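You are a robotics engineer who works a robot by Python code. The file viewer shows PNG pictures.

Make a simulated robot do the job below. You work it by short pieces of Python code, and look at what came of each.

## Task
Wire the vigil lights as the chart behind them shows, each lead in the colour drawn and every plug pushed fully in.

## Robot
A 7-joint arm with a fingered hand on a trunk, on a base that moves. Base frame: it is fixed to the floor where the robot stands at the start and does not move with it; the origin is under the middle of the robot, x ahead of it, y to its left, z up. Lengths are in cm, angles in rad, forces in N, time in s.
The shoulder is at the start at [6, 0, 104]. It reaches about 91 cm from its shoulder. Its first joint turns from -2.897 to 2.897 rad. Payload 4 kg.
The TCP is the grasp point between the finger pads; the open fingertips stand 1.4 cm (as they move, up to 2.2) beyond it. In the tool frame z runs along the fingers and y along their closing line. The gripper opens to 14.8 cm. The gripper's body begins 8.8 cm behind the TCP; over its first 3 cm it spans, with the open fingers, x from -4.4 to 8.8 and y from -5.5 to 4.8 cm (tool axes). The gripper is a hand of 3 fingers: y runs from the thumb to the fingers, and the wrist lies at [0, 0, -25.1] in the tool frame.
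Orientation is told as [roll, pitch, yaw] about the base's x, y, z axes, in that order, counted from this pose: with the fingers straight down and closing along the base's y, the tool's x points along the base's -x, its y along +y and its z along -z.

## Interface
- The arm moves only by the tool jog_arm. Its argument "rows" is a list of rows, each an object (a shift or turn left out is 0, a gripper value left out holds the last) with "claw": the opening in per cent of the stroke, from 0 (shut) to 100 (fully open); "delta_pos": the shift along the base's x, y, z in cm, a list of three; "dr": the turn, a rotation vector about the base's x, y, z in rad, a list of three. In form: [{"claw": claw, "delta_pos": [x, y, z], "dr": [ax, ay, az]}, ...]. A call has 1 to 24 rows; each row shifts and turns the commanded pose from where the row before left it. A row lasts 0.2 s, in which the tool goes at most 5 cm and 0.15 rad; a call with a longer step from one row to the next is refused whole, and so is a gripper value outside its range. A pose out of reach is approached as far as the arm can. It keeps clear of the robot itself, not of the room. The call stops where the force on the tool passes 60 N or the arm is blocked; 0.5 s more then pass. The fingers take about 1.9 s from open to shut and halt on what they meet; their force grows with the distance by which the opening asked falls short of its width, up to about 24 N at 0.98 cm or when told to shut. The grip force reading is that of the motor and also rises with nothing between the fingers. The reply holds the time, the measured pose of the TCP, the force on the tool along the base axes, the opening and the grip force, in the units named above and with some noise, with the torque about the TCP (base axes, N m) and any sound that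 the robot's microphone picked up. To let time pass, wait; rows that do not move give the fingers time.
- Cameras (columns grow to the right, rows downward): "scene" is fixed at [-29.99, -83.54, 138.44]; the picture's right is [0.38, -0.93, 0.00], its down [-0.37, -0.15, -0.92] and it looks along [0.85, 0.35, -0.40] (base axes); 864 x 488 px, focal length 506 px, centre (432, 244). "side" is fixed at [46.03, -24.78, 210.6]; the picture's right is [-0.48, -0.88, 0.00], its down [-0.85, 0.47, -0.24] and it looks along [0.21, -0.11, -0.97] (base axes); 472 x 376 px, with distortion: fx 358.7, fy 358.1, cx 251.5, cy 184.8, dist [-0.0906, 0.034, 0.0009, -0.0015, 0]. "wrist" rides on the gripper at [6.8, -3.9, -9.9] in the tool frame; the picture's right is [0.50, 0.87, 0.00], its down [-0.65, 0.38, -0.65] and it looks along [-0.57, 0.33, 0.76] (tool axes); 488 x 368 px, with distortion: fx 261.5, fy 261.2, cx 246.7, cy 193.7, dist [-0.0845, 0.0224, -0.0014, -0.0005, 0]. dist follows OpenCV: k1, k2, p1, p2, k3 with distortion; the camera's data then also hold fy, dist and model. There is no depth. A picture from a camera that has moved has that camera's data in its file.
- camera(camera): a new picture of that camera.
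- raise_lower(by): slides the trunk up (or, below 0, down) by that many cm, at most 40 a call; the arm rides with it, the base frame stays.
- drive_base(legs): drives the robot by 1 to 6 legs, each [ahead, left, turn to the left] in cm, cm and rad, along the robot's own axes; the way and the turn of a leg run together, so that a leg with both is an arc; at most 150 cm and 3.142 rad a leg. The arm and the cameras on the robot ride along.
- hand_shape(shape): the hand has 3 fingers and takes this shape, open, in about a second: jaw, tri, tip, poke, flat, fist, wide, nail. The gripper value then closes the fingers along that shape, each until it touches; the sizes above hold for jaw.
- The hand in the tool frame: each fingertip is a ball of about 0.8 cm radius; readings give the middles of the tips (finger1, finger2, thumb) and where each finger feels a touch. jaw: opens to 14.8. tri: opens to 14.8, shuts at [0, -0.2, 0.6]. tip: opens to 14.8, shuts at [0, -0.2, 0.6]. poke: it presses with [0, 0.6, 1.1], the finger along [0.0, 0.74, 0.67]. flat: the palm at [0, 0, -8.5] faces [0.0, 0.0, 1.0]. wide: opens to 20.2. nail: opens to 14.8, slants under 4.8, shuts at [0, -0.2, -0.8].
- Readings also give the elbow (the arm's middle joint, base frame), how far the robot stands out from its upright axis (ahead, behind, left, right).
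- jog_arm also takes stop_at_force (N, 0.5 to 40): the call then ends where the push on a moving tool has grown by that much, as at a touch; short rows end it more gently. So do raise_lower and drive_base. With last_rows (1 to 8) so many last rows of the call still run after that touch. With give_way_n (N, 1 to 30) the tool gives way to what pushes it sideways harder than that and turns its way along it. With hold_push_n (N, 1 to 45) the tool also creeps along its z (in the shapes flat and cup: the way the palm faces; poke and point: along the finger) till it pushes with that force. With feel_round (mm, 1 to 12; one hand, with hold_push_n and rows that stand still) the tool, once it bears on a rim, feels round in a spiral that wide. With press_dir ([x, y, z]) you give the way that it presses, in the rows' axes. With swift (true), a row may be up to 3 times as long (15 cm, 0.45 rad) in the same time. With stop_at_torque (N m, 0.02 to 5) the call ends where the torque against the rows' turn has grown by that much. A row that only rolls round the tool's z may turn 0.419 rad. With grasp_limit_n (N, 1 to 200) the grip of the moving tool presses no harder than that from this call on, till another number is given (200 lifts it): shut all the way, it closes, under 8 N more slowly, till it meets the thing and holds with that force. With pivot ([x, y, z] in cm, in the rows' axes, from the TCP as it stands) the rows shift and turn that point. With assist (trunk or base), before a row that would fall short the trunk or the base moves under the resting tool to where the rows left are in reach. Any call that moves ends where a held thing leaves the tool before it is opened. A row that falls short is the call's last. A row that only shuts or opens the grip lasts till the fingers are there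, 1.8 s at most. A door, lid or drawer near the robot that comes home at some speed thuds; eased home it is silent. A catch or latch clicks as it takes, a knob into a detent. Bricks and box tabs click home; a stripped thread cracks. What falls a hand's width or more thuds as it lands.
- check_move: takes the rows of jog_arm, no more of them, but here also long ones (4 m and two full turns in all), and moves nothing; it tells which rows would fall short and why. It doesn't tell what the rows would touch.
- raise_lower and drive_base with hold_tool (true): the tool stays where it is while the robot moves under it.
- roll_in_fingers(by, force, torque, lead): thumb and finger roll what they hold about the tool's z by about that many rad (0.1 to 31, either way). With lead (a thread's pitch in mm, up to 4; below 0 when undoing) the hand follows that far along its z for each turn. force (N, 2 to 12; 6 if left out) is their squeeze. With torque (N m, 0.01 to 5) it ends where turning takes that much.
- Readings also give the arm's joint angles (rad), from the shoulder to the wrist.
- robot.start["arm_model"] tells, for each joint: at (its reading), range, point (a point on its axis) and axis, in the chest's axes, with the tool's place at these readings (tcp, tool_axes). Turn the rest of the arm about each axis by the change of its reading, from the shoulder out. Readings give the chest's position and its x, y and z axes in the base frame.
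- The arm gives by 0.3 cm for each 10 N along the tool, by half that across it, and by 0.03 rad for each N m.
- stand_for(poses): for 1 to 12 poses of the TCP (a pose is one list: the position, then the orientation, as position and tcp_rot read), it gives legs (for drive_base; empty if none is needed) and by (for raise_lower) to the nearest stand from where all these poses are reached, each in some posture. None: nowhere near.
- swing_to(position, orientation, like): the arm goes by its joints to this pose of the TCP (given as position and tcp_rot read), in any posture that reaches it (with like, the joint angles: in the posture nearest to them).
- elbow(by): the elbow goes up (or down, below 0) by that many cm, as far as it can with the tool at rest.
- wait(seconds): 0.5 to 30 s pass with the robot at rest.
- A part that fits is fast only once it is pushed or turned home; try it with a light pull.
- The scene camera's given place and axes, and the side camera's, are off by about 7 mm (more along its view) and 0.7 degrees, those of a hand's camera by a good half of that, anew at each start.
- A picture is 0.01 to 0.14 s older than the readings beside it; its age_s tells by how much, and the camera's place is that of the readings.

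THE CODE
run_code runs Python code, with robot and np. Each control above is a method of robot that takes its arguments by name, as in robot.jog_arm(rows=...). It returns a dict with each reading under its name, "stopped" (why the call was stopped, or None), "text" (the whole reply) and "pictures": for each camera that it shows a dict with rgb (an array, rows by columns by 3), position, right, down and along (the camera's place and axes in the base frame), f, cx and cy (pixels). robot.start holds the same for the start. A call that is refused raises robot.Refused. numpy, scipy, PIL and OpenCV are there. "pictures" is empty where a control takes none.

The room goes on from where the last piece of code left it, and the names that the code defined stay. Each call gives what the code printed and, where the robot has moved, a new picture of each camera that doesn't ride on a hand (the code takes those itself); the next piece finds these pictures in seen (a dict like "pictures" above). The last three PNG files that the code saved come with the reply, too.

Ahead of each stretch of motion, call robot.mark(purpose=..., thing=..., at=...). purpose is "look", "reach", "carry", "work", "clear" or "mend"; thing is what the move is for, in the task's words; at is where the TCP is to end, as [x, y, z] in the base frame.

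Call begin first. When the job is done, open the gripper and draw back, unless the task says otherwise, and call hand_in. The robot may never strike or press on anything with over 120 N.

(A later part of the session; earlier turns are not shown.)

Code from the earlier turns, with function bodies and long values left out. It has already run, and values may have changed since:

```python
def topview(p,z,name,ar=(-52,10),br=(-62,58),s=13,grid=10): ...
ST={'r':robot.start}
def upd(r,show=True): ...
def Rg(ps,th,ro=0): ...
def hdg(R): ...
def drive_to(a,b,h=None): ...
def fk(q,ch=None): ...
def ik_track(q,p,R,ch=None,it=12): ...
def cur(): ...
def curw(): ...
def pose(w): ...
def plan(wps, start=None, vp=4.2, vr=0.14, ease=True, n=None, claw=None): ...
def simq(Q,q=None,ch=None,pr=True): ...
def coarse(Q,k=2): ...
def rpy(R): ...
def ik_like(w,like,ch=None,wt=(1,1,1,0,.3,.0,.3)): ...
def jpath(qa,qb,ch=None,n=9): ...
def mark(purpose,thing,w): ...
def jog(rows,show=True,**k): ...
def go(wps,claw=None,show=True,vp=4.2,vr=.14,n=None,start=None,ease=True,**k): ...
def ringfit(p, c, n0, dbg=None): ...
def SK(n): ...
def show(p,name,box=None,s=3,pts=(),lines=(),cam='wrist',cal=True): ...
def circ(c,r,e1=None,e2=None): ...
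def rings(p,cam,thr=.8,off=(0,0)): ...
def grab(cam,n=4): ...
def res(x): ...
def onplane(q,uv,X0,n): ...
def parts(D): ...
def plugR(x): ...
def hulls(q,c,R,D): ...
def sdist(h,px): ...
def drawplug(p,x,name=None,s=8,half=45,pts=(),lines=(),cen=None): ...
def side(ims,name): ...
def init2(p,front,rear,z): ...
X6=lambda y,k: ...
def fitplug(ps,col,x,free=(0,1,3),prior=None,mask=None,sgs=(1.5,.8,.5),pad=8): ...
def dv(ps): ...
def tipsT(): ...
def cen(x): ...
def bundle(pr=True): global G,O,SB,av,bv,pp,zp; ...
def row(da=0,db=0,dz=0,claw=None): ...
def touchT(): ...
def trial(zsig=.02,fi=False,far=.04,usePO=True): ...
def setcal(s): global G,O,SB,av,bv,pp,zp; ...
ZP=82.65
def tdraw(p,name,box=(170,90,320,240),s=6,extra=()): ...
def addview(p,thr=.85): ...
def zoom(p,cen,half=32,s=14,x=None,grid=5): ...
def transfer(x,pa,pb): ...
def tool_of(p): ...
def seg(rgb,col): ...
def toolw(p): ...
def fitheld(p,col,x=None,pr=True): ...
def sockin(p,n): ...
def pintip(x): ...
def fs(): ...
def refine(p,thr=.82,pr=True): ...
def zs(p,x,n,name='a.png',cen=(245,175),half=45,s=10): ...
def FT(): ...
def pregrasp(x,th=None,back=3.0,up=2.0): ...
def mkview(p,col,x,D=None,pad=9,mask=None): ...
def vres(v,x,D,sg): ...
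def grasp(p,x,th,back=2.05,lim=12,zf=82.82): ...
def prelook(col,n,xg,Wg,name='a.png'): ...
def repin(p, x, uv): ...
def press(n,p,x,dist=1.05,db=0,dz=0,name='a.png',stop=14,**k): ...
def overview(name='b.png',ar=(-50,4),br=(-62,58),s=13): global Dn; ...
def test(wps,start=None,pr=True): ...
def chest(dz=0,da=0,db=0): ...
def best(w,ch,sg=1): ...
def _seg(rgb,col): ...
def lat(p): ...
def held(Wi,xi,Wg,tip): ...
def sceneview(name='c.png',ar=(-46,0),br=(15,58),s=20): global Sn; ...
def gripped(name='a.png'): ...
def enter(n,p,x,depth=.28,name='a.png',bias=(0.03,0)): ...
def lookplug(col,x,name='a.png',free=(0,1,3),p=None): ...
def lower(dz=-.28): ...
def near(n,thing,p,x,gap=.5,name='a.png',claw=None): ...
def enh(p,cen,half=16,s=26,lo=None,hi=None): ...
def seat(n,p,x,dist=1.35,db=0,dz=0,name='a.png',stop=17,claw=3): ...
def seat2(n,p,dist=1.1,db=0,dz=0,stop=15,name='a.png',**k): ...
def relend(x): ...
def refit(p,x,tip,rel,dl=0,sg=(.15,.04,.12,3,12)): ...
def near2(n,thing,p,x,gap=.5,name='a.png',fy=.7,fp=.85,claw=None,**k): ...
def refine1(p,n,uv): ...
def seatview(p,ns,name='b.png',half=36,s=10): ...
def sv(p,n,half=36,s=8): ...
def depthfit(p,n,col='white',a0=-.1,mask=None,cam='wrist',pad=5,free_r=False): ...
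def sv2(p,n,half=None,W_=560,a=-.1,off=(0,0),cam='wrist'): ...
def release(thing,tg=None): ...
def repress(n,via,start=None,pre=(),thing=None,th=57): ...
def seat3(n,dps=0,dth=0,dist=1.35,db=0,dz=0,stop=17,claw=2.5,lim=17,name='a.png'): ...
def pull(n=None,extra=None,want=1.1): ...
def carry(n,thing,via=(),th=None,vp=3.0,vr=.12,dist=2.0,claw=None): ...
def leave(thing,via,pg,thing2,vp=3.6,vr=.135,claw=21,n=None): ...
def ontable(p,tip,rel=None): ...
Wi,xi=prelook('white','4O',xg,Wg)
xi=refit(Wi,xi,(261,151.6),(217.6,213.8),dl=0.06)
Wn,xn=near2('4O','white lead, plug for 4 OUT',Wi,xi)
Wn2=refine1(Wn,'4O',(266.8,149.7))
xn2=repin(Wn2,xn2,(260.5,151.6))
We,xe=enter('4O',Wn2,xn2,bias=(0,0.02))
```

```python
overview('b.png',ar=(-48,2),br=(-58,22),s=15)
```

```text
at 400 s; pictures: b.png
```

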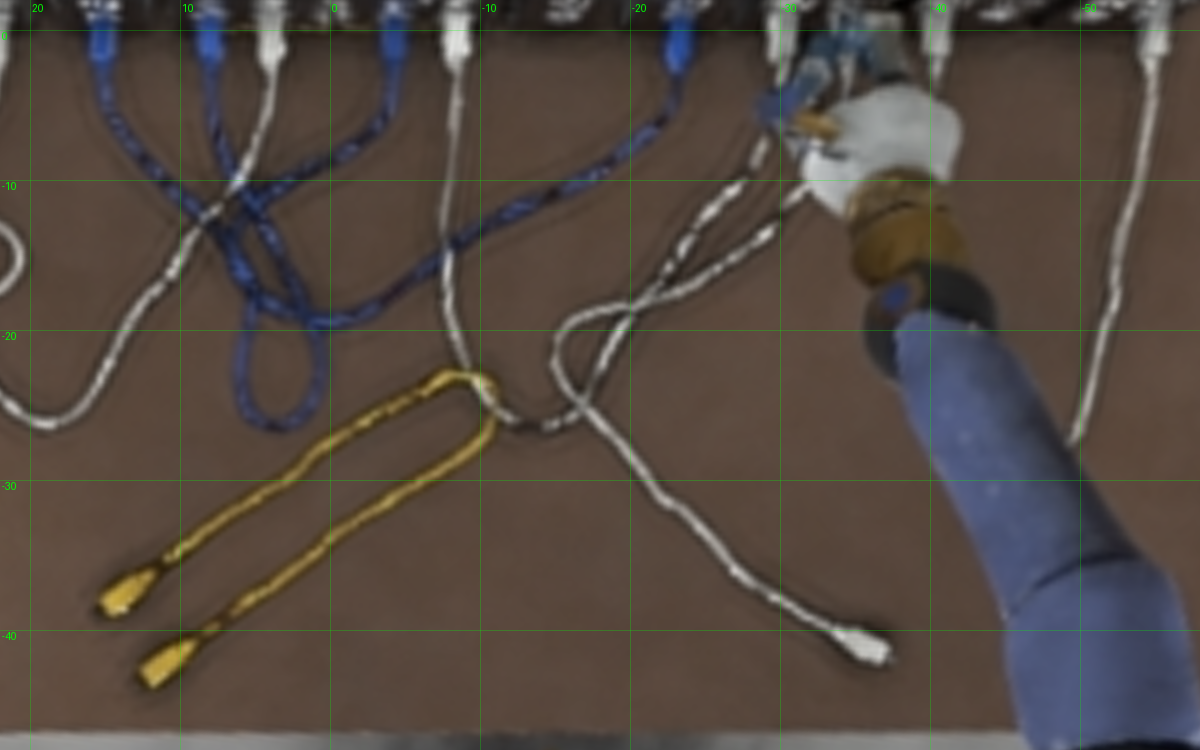

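```python
sceneview('c.png',ar=(-47,-10),br=(-45,0),s=22)
from PIL import Image
im=Image.fromarray(Sn['rgb'].astype('uint8')[270:360,380:560]).resize((1440,720),Image.BICUBIC); im.save('a.png')
```

```text
at 400 s; pictures: c.png, a.png
```

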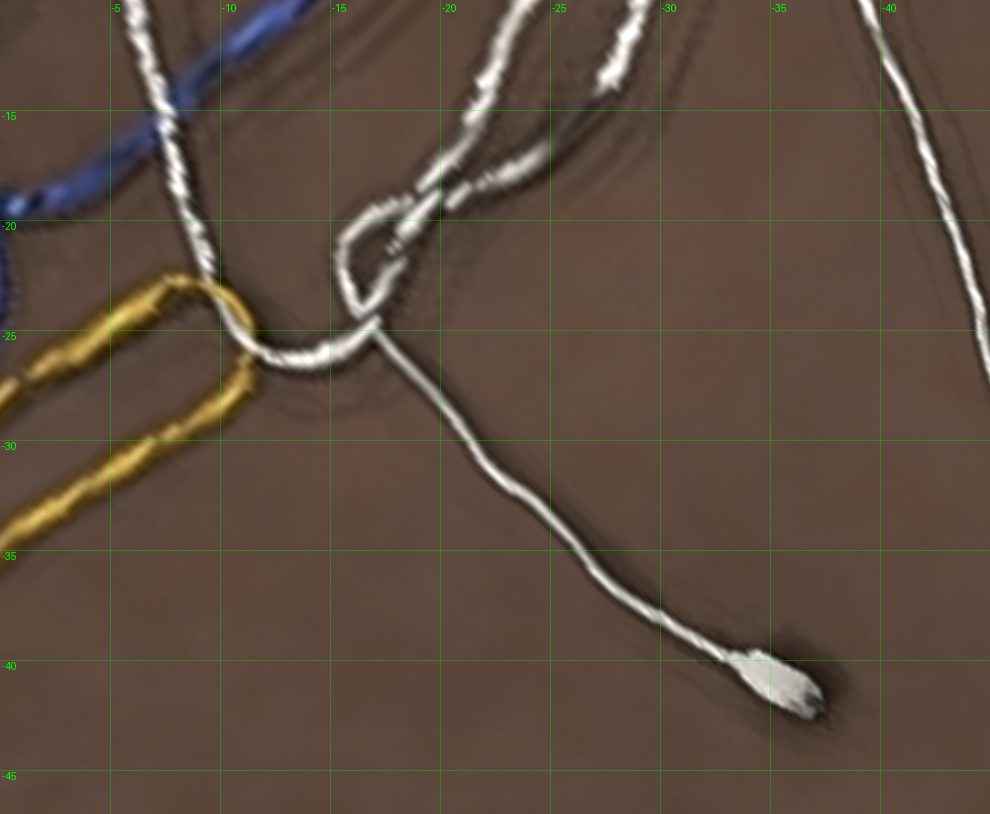

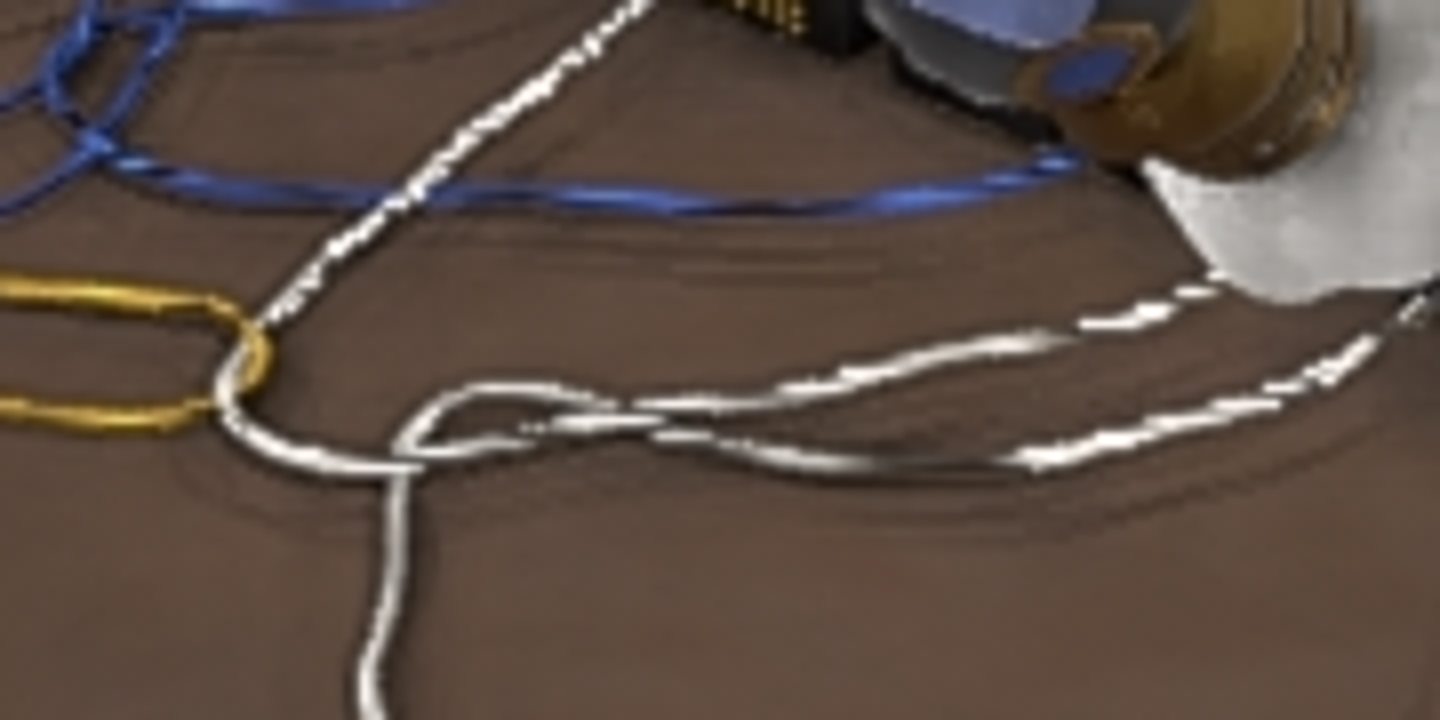

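```python
ps=-116; centre=np.array([-41.1,-35.5]); xp=np.array([*(centre+1.3*dv(ps)),ZP,ps,0,0]); pg=pregrasp(xp,54,back=2.5); print(np.round(pg,2))
ST['psi']=curw()[3]
via=[(-11,-32,90.5,-15,54),(-27,-28.5,90,-75,54)]
Q=test(via+[pg])
gp=xp[:2]-2.05*dv(ps)
Q=test(via+[pg,(*gp,82.8,ps,54),(gp[0]+.8,gp[1]-1,86,-108,54),(-29,-44,89,-60,55),(-12,-48.5,89,-12,56.5),(-5.2,-49.35,86.4,0,57.5),(-2,-49.2,86.2,0,54)])
```

```text
[ -39.7   -32.62   84.9  -116.     54.  ]
0 [ -2.2 -33.3  86.2  -1.2  53.3  -0.2] [ 0.41  0.9   0.38  1.51  0.4  -0.16  0.32] 0.000 elb [-48. -35. 122.]
3 [-11.3 -31.9  90.5 -15.8  54.    0. ] [ 0.23  0.59  0.23  1.92  0.73 -0.4   0.39] 0.000 elb [-53. -29. 130.]
6 [-18.6 -30.   90.4 -39.8  54.    0. ] [-0.07  0.53  0.13  2.03  1.38 -0.74  0.29] 0.000 elb [-55. -22. 131.]
9 [-24.1 -28.7  90.2 -63.9  54.    0. ] [-0.19  0.59  0.17  1.92  1.82 -1.08  0.3 ] 0.000 elb [-53. -20. 129.]
12 [-30.8 -29.   89.2 -87.9  54.    0. ] [-0.22  0.66  0.17  1.84  2.12 -1.32  0.44] 0.000 elb [-52. -19. 128.]
15 [ -38.4  -32.    85.6 -112.    54.     0. ] [-0.15  0.72  0.13  1.86  2.35 -1.38  0.64] 0.000 elb [-50. -20. 126.]
16 [ -39.7  -32.6   84.9 -116.    54.     0. ] [-0.13  0.73  0.12  1.87  2.38 -1.37  0.67] 0.000 elb [-50. -21. 126.]
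16 rows; every row is in reach

0 [ -2.2 -33.3  86.2  -1.2  53.3  -0.2] [ 0.41  0.9   0.38  1.51  0.4  -0.16  0.32] 0.000 elb [-48. -35. 122.]
3 [-11.3 -32.   90.5 -15.6  54.    0. ] [ 0.23  0.59  0.23  1.92  0.73 -0.4   0.39] 0.000 elb [-53. -29. 130.]
6 [-18.6 -30.1  90.4 -39.5  54.    0. ] [-0.07  0.53  0.13  2.03  1.38 -0.73  0.29] 0.000 elb [-55. -23. 131.]
9 [-24.  -28.7  90.2 -63.4  54.    0. ] [-0.19  0.59  0.17  1.92  1.82 -1.08  0.3 ] 0.000 elb [-53. -20. 130.]
12 [-30.3 -28.8  89.5 -87.3  54.    0. ] [-0.22  0.66  0.18  1.82  2.12 -1.33  0.42] 0.000 elb [-52. -19. 128.]
15 [ -36.9  -30.9   86.9 -111.1   54.     0. ] [-0.17  0.72  0.14  1.8   2.35 -1.43  0.6 ] 0.000 elb [-50. -20. 126.]
18 [ -39.7  -36.1   86.2 -106.1   54.     0. ] [-0.11  0.63  0.1   2.02  2.23 -1.26  0.61] 0.000 elb [-52. -22. 129.]
21 [-35.  -40.4  88.4 -82.3  54.4   0. ] [-0.07  0.51  0.06  2.17  1.85 -1.04  0.5 ] 0.000 elb [-55. -23. 131.]
24 [-28.6 -44.2  89.  -58.4  55.    0. ] [ 0.03  0.47 -0.03  2.24  1.3  -0.76  0.53] 0.000 elb [-56. -25. 132.]
27 [-21.  -46.6  89.  -34.5  55.6   0. ] [ 0.27  0.52 -0.    2.14  0.54 -0.53  0.76] 0.000 elb [-56. -30. 131.]
30 [-11.4 -48.6  88.9 -10.7  56.6   0. ] [ 0.72  0.73  0.36  1.78 -0.27 -0.29  0.96] 0.000 elb [-55. -40. 126.]
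33 [ -2.  -49.2  86.2   0.   54.    0. ] [ 0.84  1.13  0.74  1.24 -0.67  0.11  0.93] 0.000 elb [-52. -46. 116.]
33 rows; every row is in reach
at 400 s; pictures: scene, side
```

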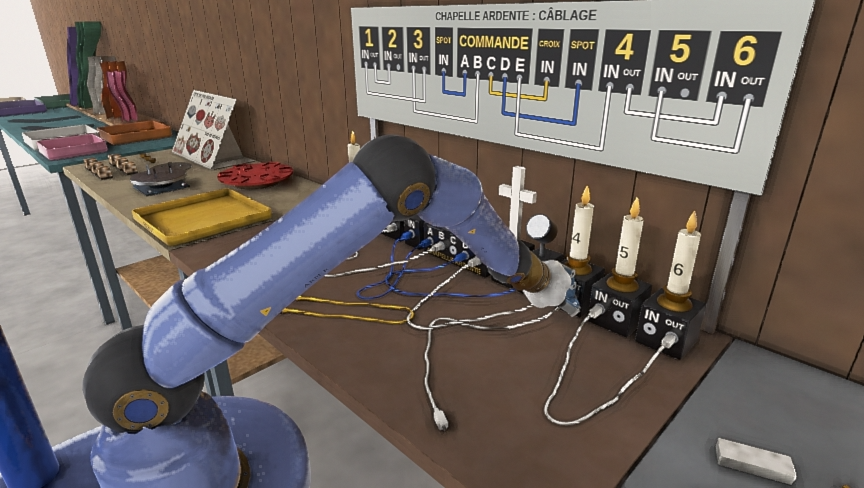

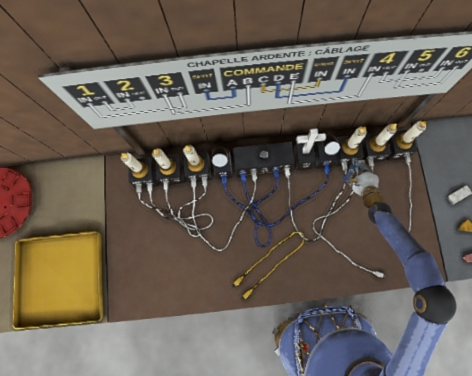

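```python
ST['psi']=curw()[3]
leave('white lead, plug in 4 OUT',via,pg,'white lead, plug for 6 IN',n='4O')
Wp,xp=lookplug('white',xp)
```

```text
t 405.6 stop None | pinch [-39.77 -32.72  84.84] psi -116.4 th 54.2 roll 0.3 | F(abz) [ 0.1  0.5 -0.7] w 3.04 gf 0.0 q [-0.11  0.74  0.15  1.87  2.36 -1.38  0.69]
   joints allow a turn about the tool's z of [2.618, -4.014]
plug [ -41.88  -36.71   82.65 -115.96    0.      0.  ] rms 0.11 tool(cam) [ -39.71  -32.64   84.8  -116.2    54.02    0.29] read [ -39.77  -32.72   84.84 -116.35   54.18    0.28]
model pin px [260.8 130.2] relief end px [224.6 178.9]
at 406 s; pictures: scene, side, c.png, a.png
```

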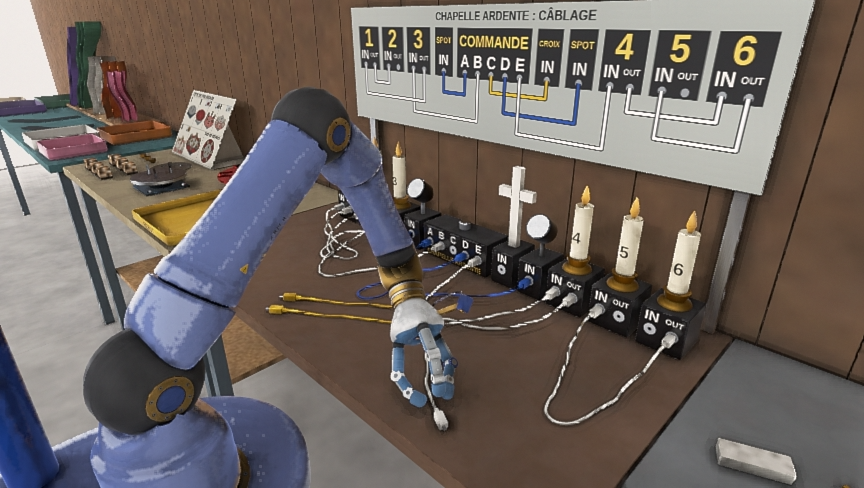

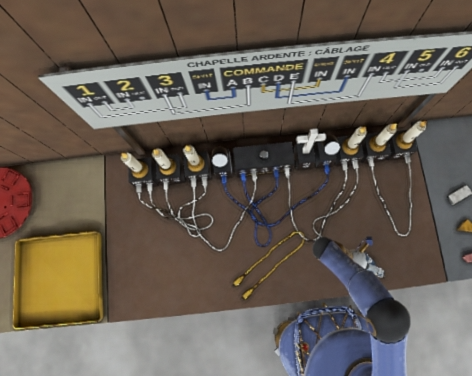

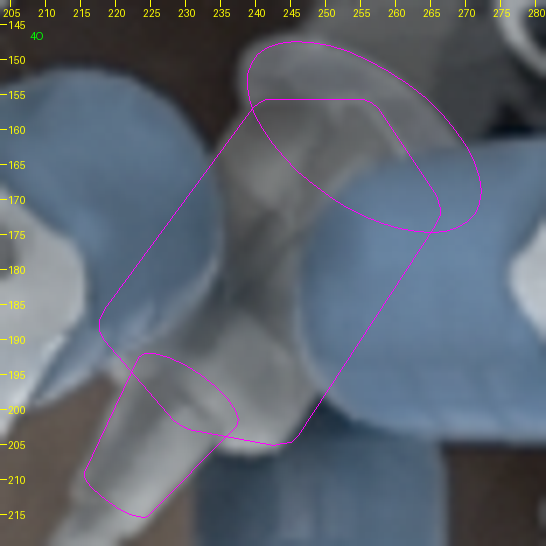

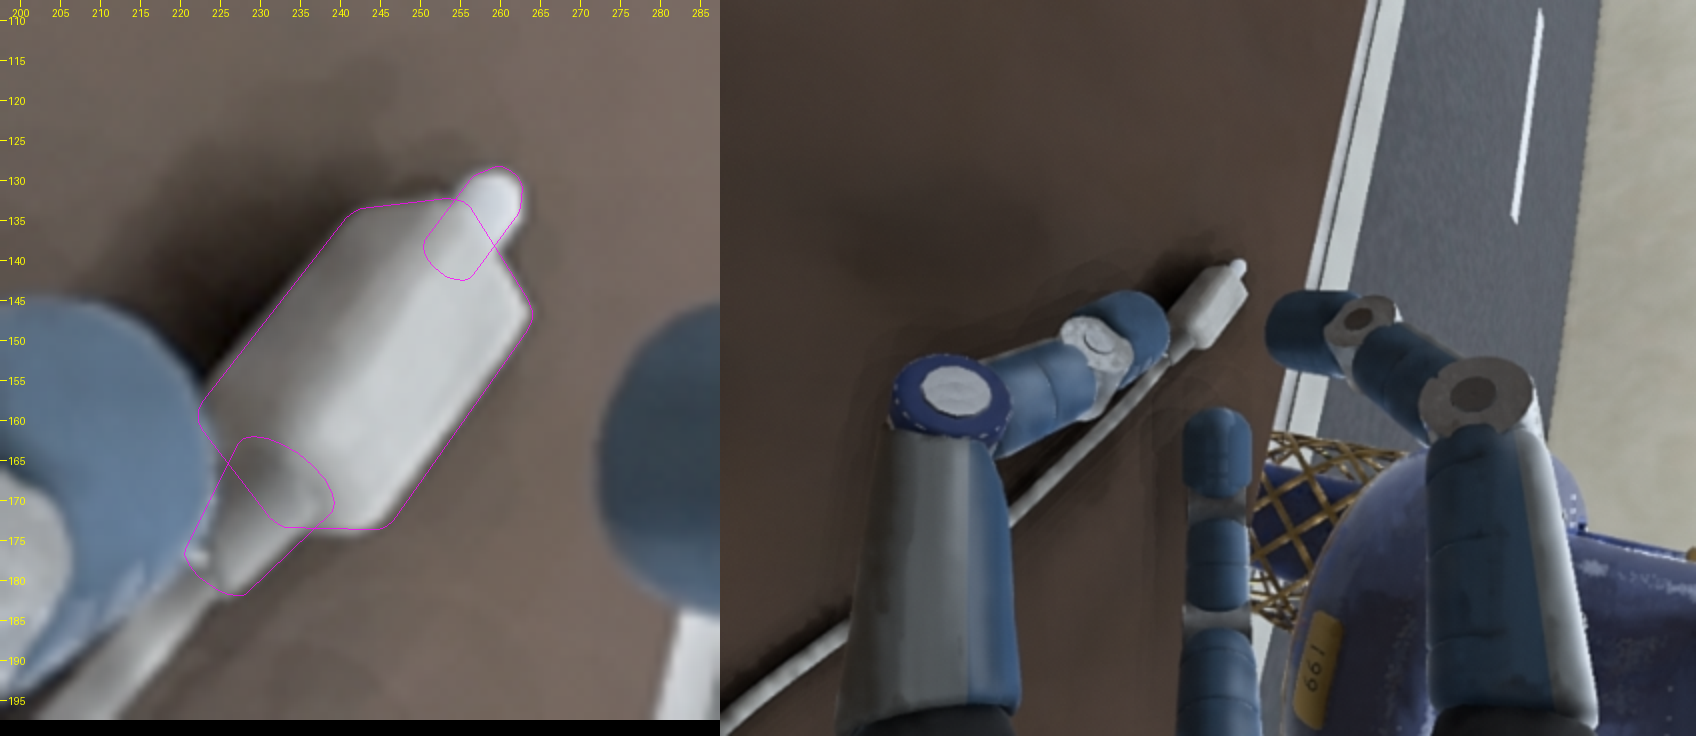

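```python
grasp(Wp,xp,54,back=2.05,zf=82.8); Wg=gripped(); enh(Wg,(238,185),45,9).save('b.png')
```

```text
t 408.2 stop None | pinch [-41.15 -34.92  82.8 ] psi -115.5 th 53.9 roll -0.1 | F(abz) [-0.3  0.3 -0.6] w 1.51 gf 8.3 q [-0.08  0.75  0.13  1.93  2.32 -1.3   0.71]
   mean force [0.05, -0.06, 1.28]
   touch [[0.08, 0.52, 1.02], [-0.88, 0.38, 0.54], [-0.27, -0.85, 0.51]]
   joints allow a turn about the tool's z of [2.618, -4.014]
   t 408.2 w 1.51 gf 8.3 r [0.64 1.53 1.27] z [0.11 0.43 0.48] tipz [84.14 82.97 82.94] touch [[-41.92, -35.59, 83.37], [-41.85, -34.6, 82.92], [-40.58, -35.12, 82.87]] mF [0.05, -0.06, 1.28]
[ 0.1 -0.   1.3]
model pin px [264.3 151.8] relief end px [221.6 212.5]
at 408 s; pictures: scene, side, a.png, b.png
```

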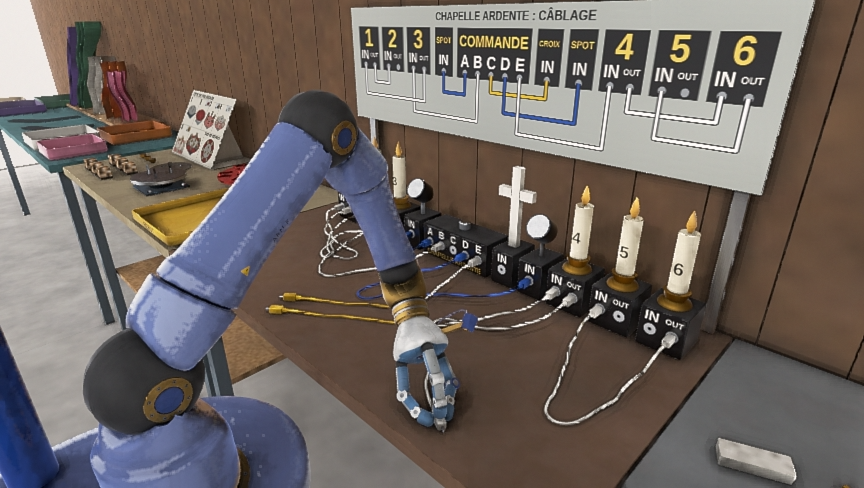

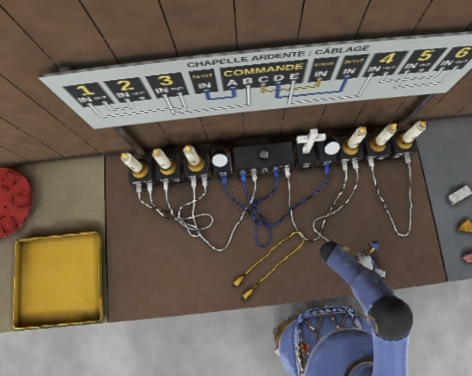

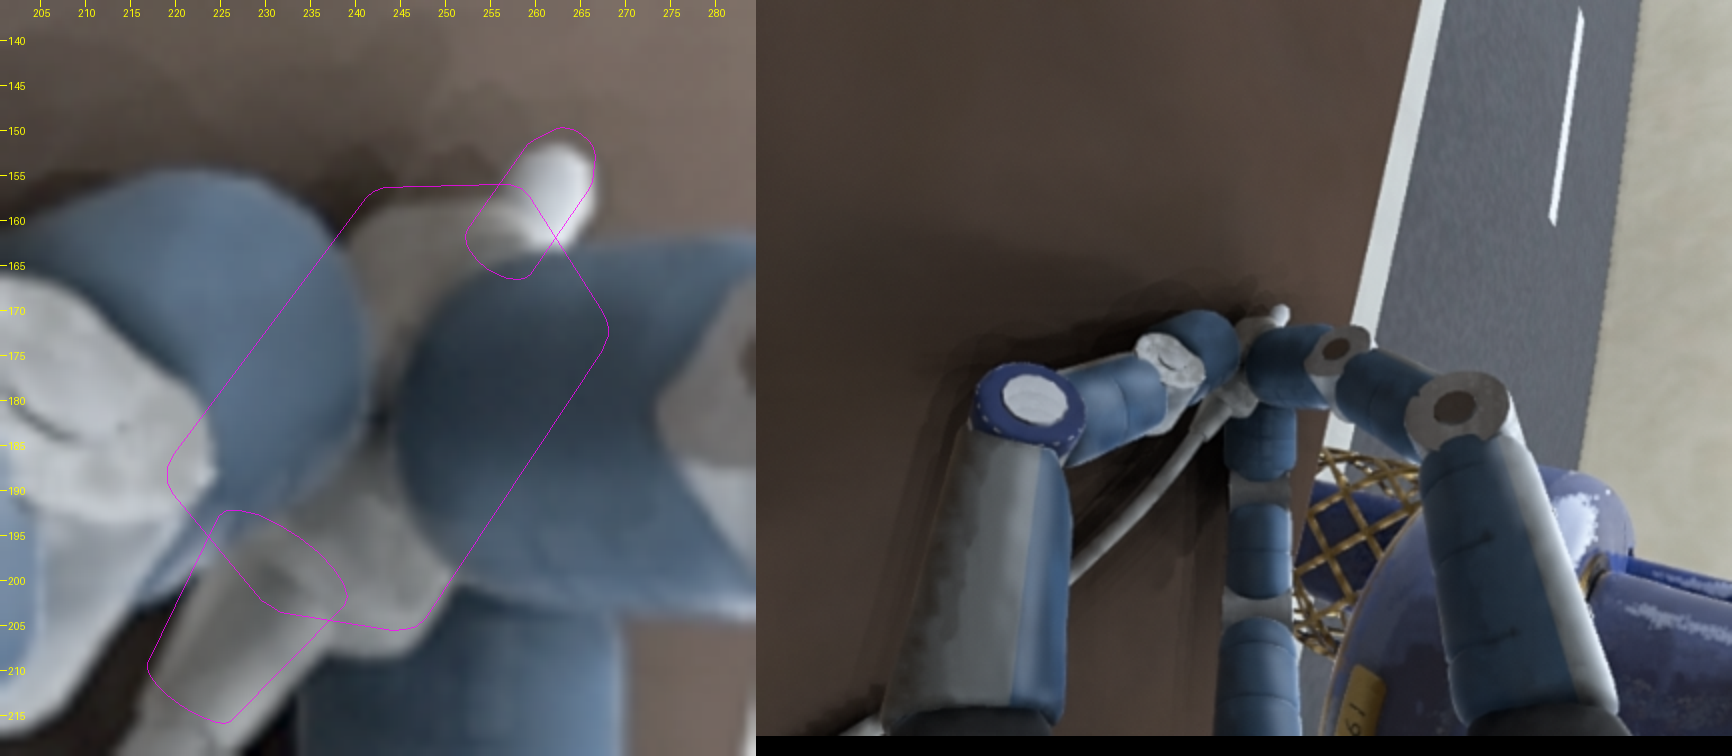

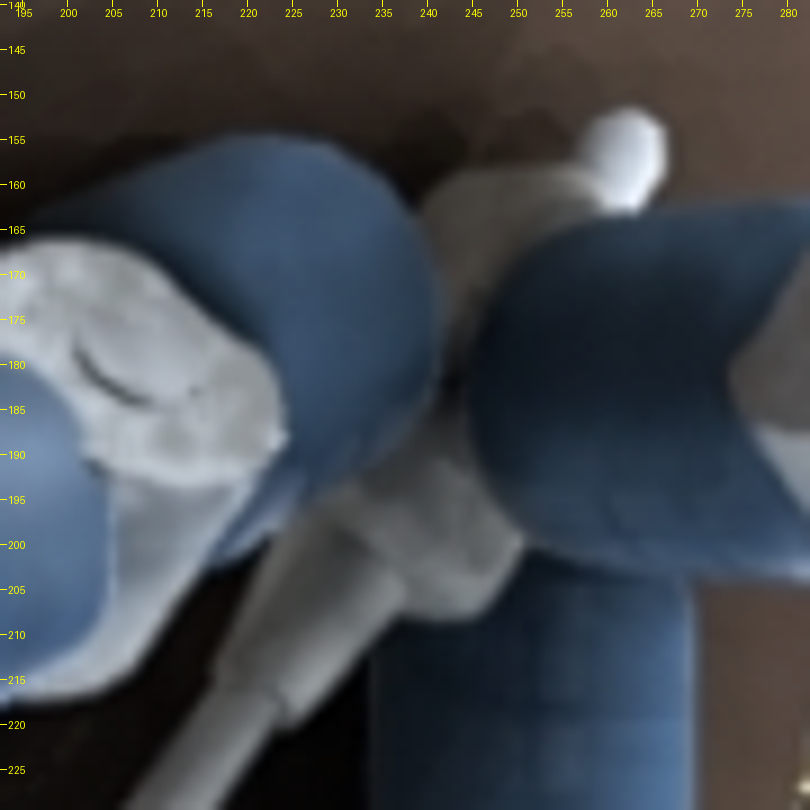

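```python
xg=ontable(Wg,(263.7,153.7),(220.7,217)); w=curw()
carry('6I','white lead, plug for 6 IN',via=[(w[0]+.8,w[1]-1,86,-108,54),(-29,-44,89,-60,55),(-12,-48.7,88.5,-11,56.5)],th=57.5,vp=2.7,vr=.11)
Wi,xi=prelook('white','6I',xg,Wg); enh(Wi,(240,180),48,9).save('b.png')
```

```text
down by pose 0.17, by touch 0.18
pin from pinch: along 3.03 left -0.04 down 0.18 yaw 0.9
t 414.3 stop None | pinch [ -5.29 -49.47  86.57] psi -0.3 th 57.4 roll -0.2 | F(abz) [ 0.6 -0.3 -0.4] w 1.47 gf 5.4 q [ 0.91  1.05  0.71  1.45 -0.5  -0.07  0.78]
   mean force [0.28, 0.01, -0.26]
   touch [None, [-0.99, 0.3, 0.5], [-0.3, -0.91, 0.48]]
   joints allow a turn about the tool's z of [4.887, -6.109]
   t 414.3 w 1.47 gf 5.4 r [0.9  1.53 1.28] z [0.3  0.45 0.53] tipz [88.07 86.57 86.68] touch [None, [-5.39, -50.22, 86.61], [-5.4, -48.83, 86.61]] mF [0.28, 0.01, -0.26]
refine ['5O', '6I'] [ 0.07 -0.03  0.11] res 0.33
as gripped [ -3.22 -49.56  86.59   0.71   3.47  -0.15] pin [ -2.22 -49.55  86.65] socket -49.24 85.95 pin px [263.7 153.7]
at 414 s; pictures: scene, side, a.png, b.png
```

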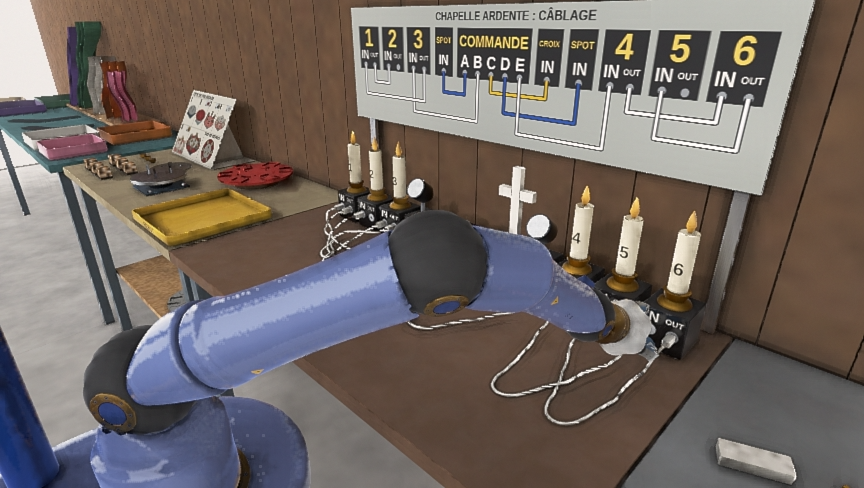

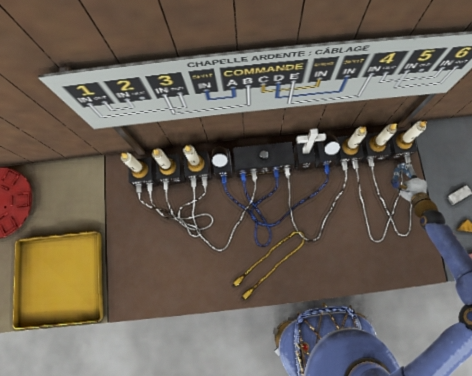

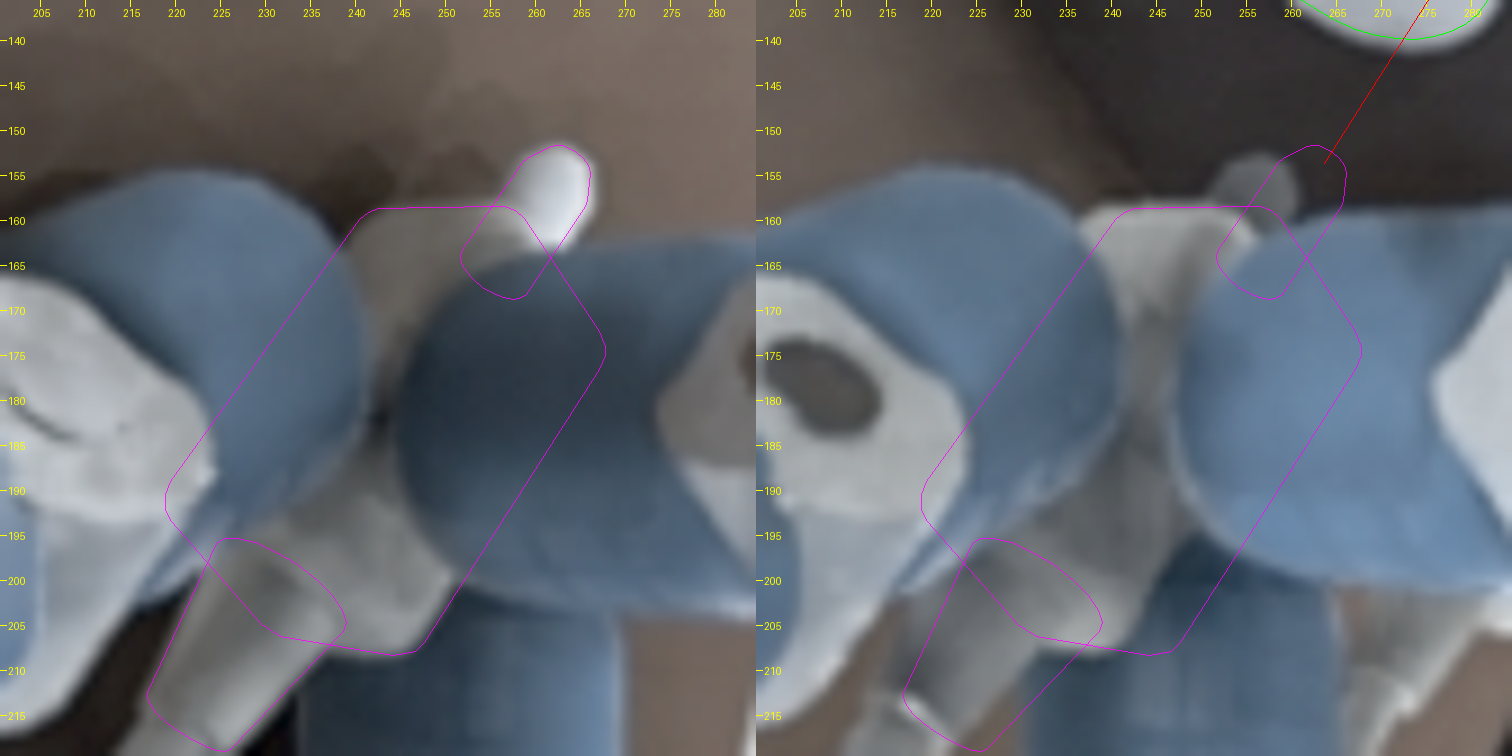

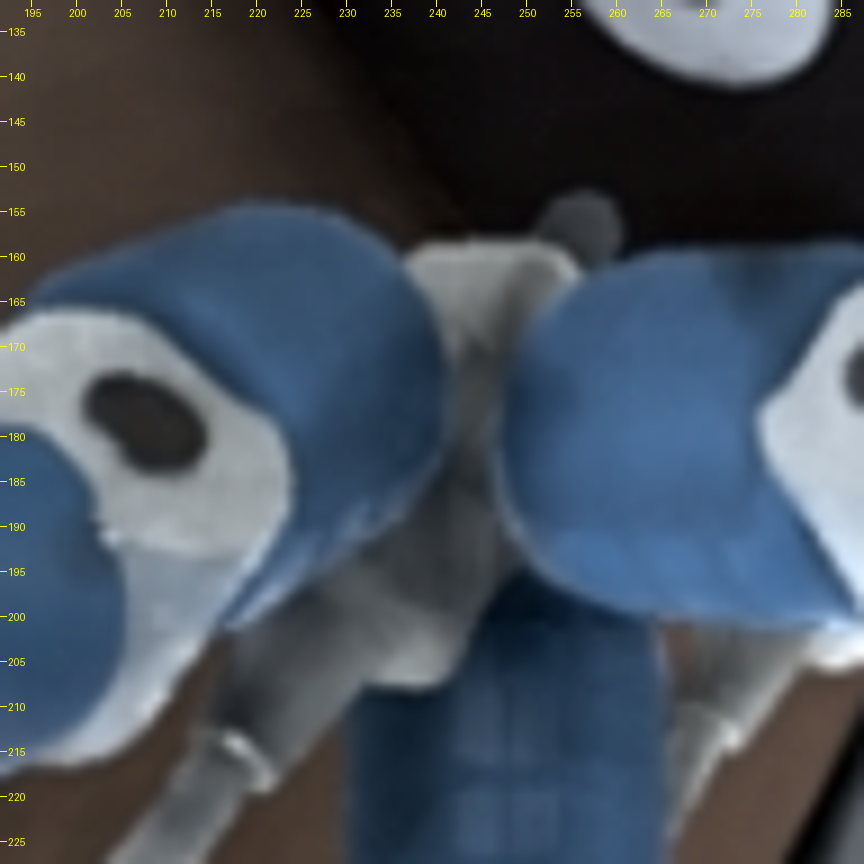

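```python
xi=refit(Wi,xi,(257.7,154.6),(217.3,216.3),dl=0.06)
Wn,xn=near2('6I','white lead, plug for 6 IN',Wi,xi); enh(Wn,(258,150),18,22).save('b.png')
```

```text
change slide/lat/up/yaw/pitch [-0.14  0.02 -0.2  -0.23 -2.71] pose [ -3.35 -49.49  86.29   0.48   0.76  -0.15] pin [ -2.35 -49.48  86.31] +- [0.04 0.04 0.06] from pinch [ 2.91  0.02 -0.34] res [0.2 0.  0.5 0.2]
shift [ 1.85  0.26 -0.33] turn -0.3 -0.6
t 415.8 stop None | pinch [ -3.46 -49.22  86.23] psi -0.5 th 56.6 roll -0.0 | F(abz) [-0.3 -0.7  0.1] w 1.51 gf 5.6 q [ 0.85  1.08  0.69  1.36 -0.48 -0.02  0.78]
   touch [None, [-0.96, 0.21, 0.41], [-0.31, -0.91, 0.5]]
   joints allow a turn about the tool's z of [4.887, -5.236]
   t 415.8 w 1.51 gf 5.6 r [0.9  1.53 1.28] z [0.3  0.45 0.53] tipz [87.72 86.22 86.35] touch [None, [-3.65, -49.88, 86.3], [-3.56, -48.59, 86.25]] mF None
refine ['5O'] [ 0.03 -0.09  0.05] res 0.11
plug [ -1.46 -49.18  85.93   0.05   0.     0.03] pin [ -0.46 -49.17  85.93] socket -49.24 85.95 pin px [257.8 154.6] rel px [217.7 216.4]
at 416 s; pictures: scene, side, a.png, b.png
```

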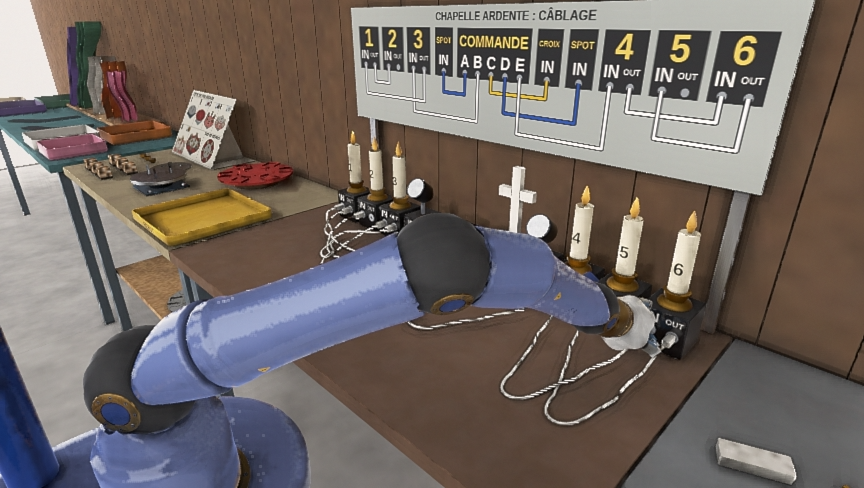

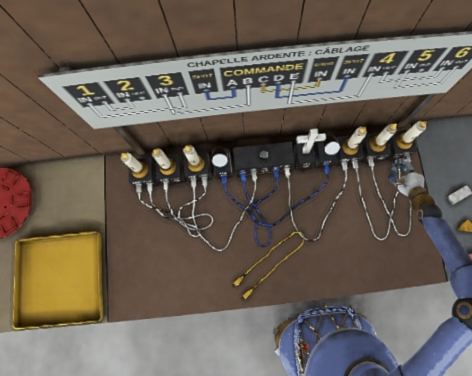

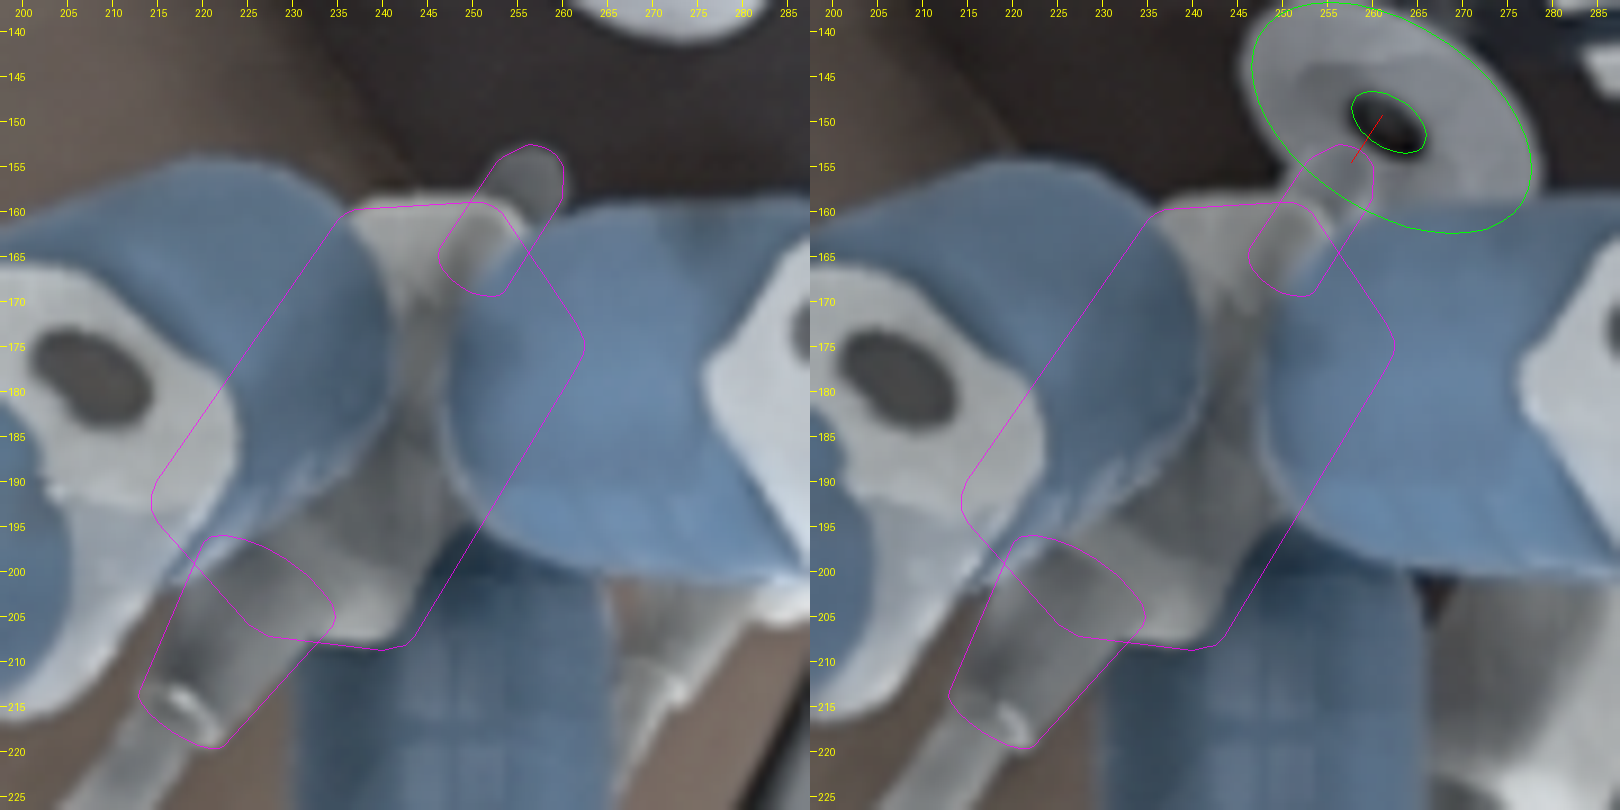

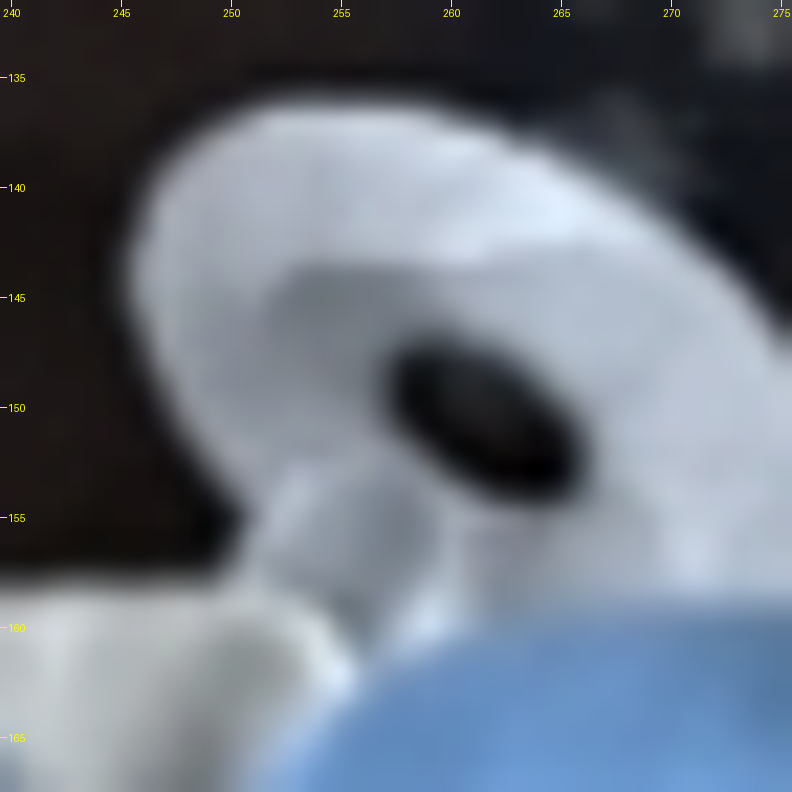

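```python
Wn2=refine1(Wn,'6I',(261.5,150.5)); xn2=transfer(xi,Wi,Wn2); xn2=repin(Wn2,xn2,(257.5,154.5)); print(pintip(xn2).round(2))
We,xe=enter('6I',Wn2,xn2,bias=(0,0.02)); enh(We,(256,154),18,22).save('b.png')
```

```text
refine1 [0.02 0.   0.02]
[ -0.42 -49.17  85.92]
shift [ 0.42 -0.07  0.05]
t 417.7 stop None | pinch [ -2.73 -49.15  86.31] psi -0.5 th 56.5 roll -0.0 | F(abz) [-4.8 -0.1  1. ] w 1.55 gf 12.0 q [ 0.84  1.1   0.69  1.32 -0.48  0.    0.78]
   mean force [-3.47, 1.54, 0.56]
   touch [[0.17, -0.4, 0.74], [-1.04, 0.26, 0.62], [-0.3, -0.79, 0.49]]
   joints allow a turn about the tool's z of [5.585, -6.109]
   t 417.7 w 1.55 gf 12.0 r [0.31 1.41 1.22] z [0.02 0.48 0.45] tipz [87.46 86.33 86.47] touch [[-2.27, -48.72, 86.76], [-2.77, -49.89, 86.23], [-2.81, -48.61, 86.39]] mF [-3.47, 1.54, 0.56]
F [-3.8  0.1  0.6]
refine ['5O'] [0.17 0.03 0.14] res 0.22
pin [  0.36 -49.24  85.75]
at 418 s; pictures: scene, side, a.png, b.png
```

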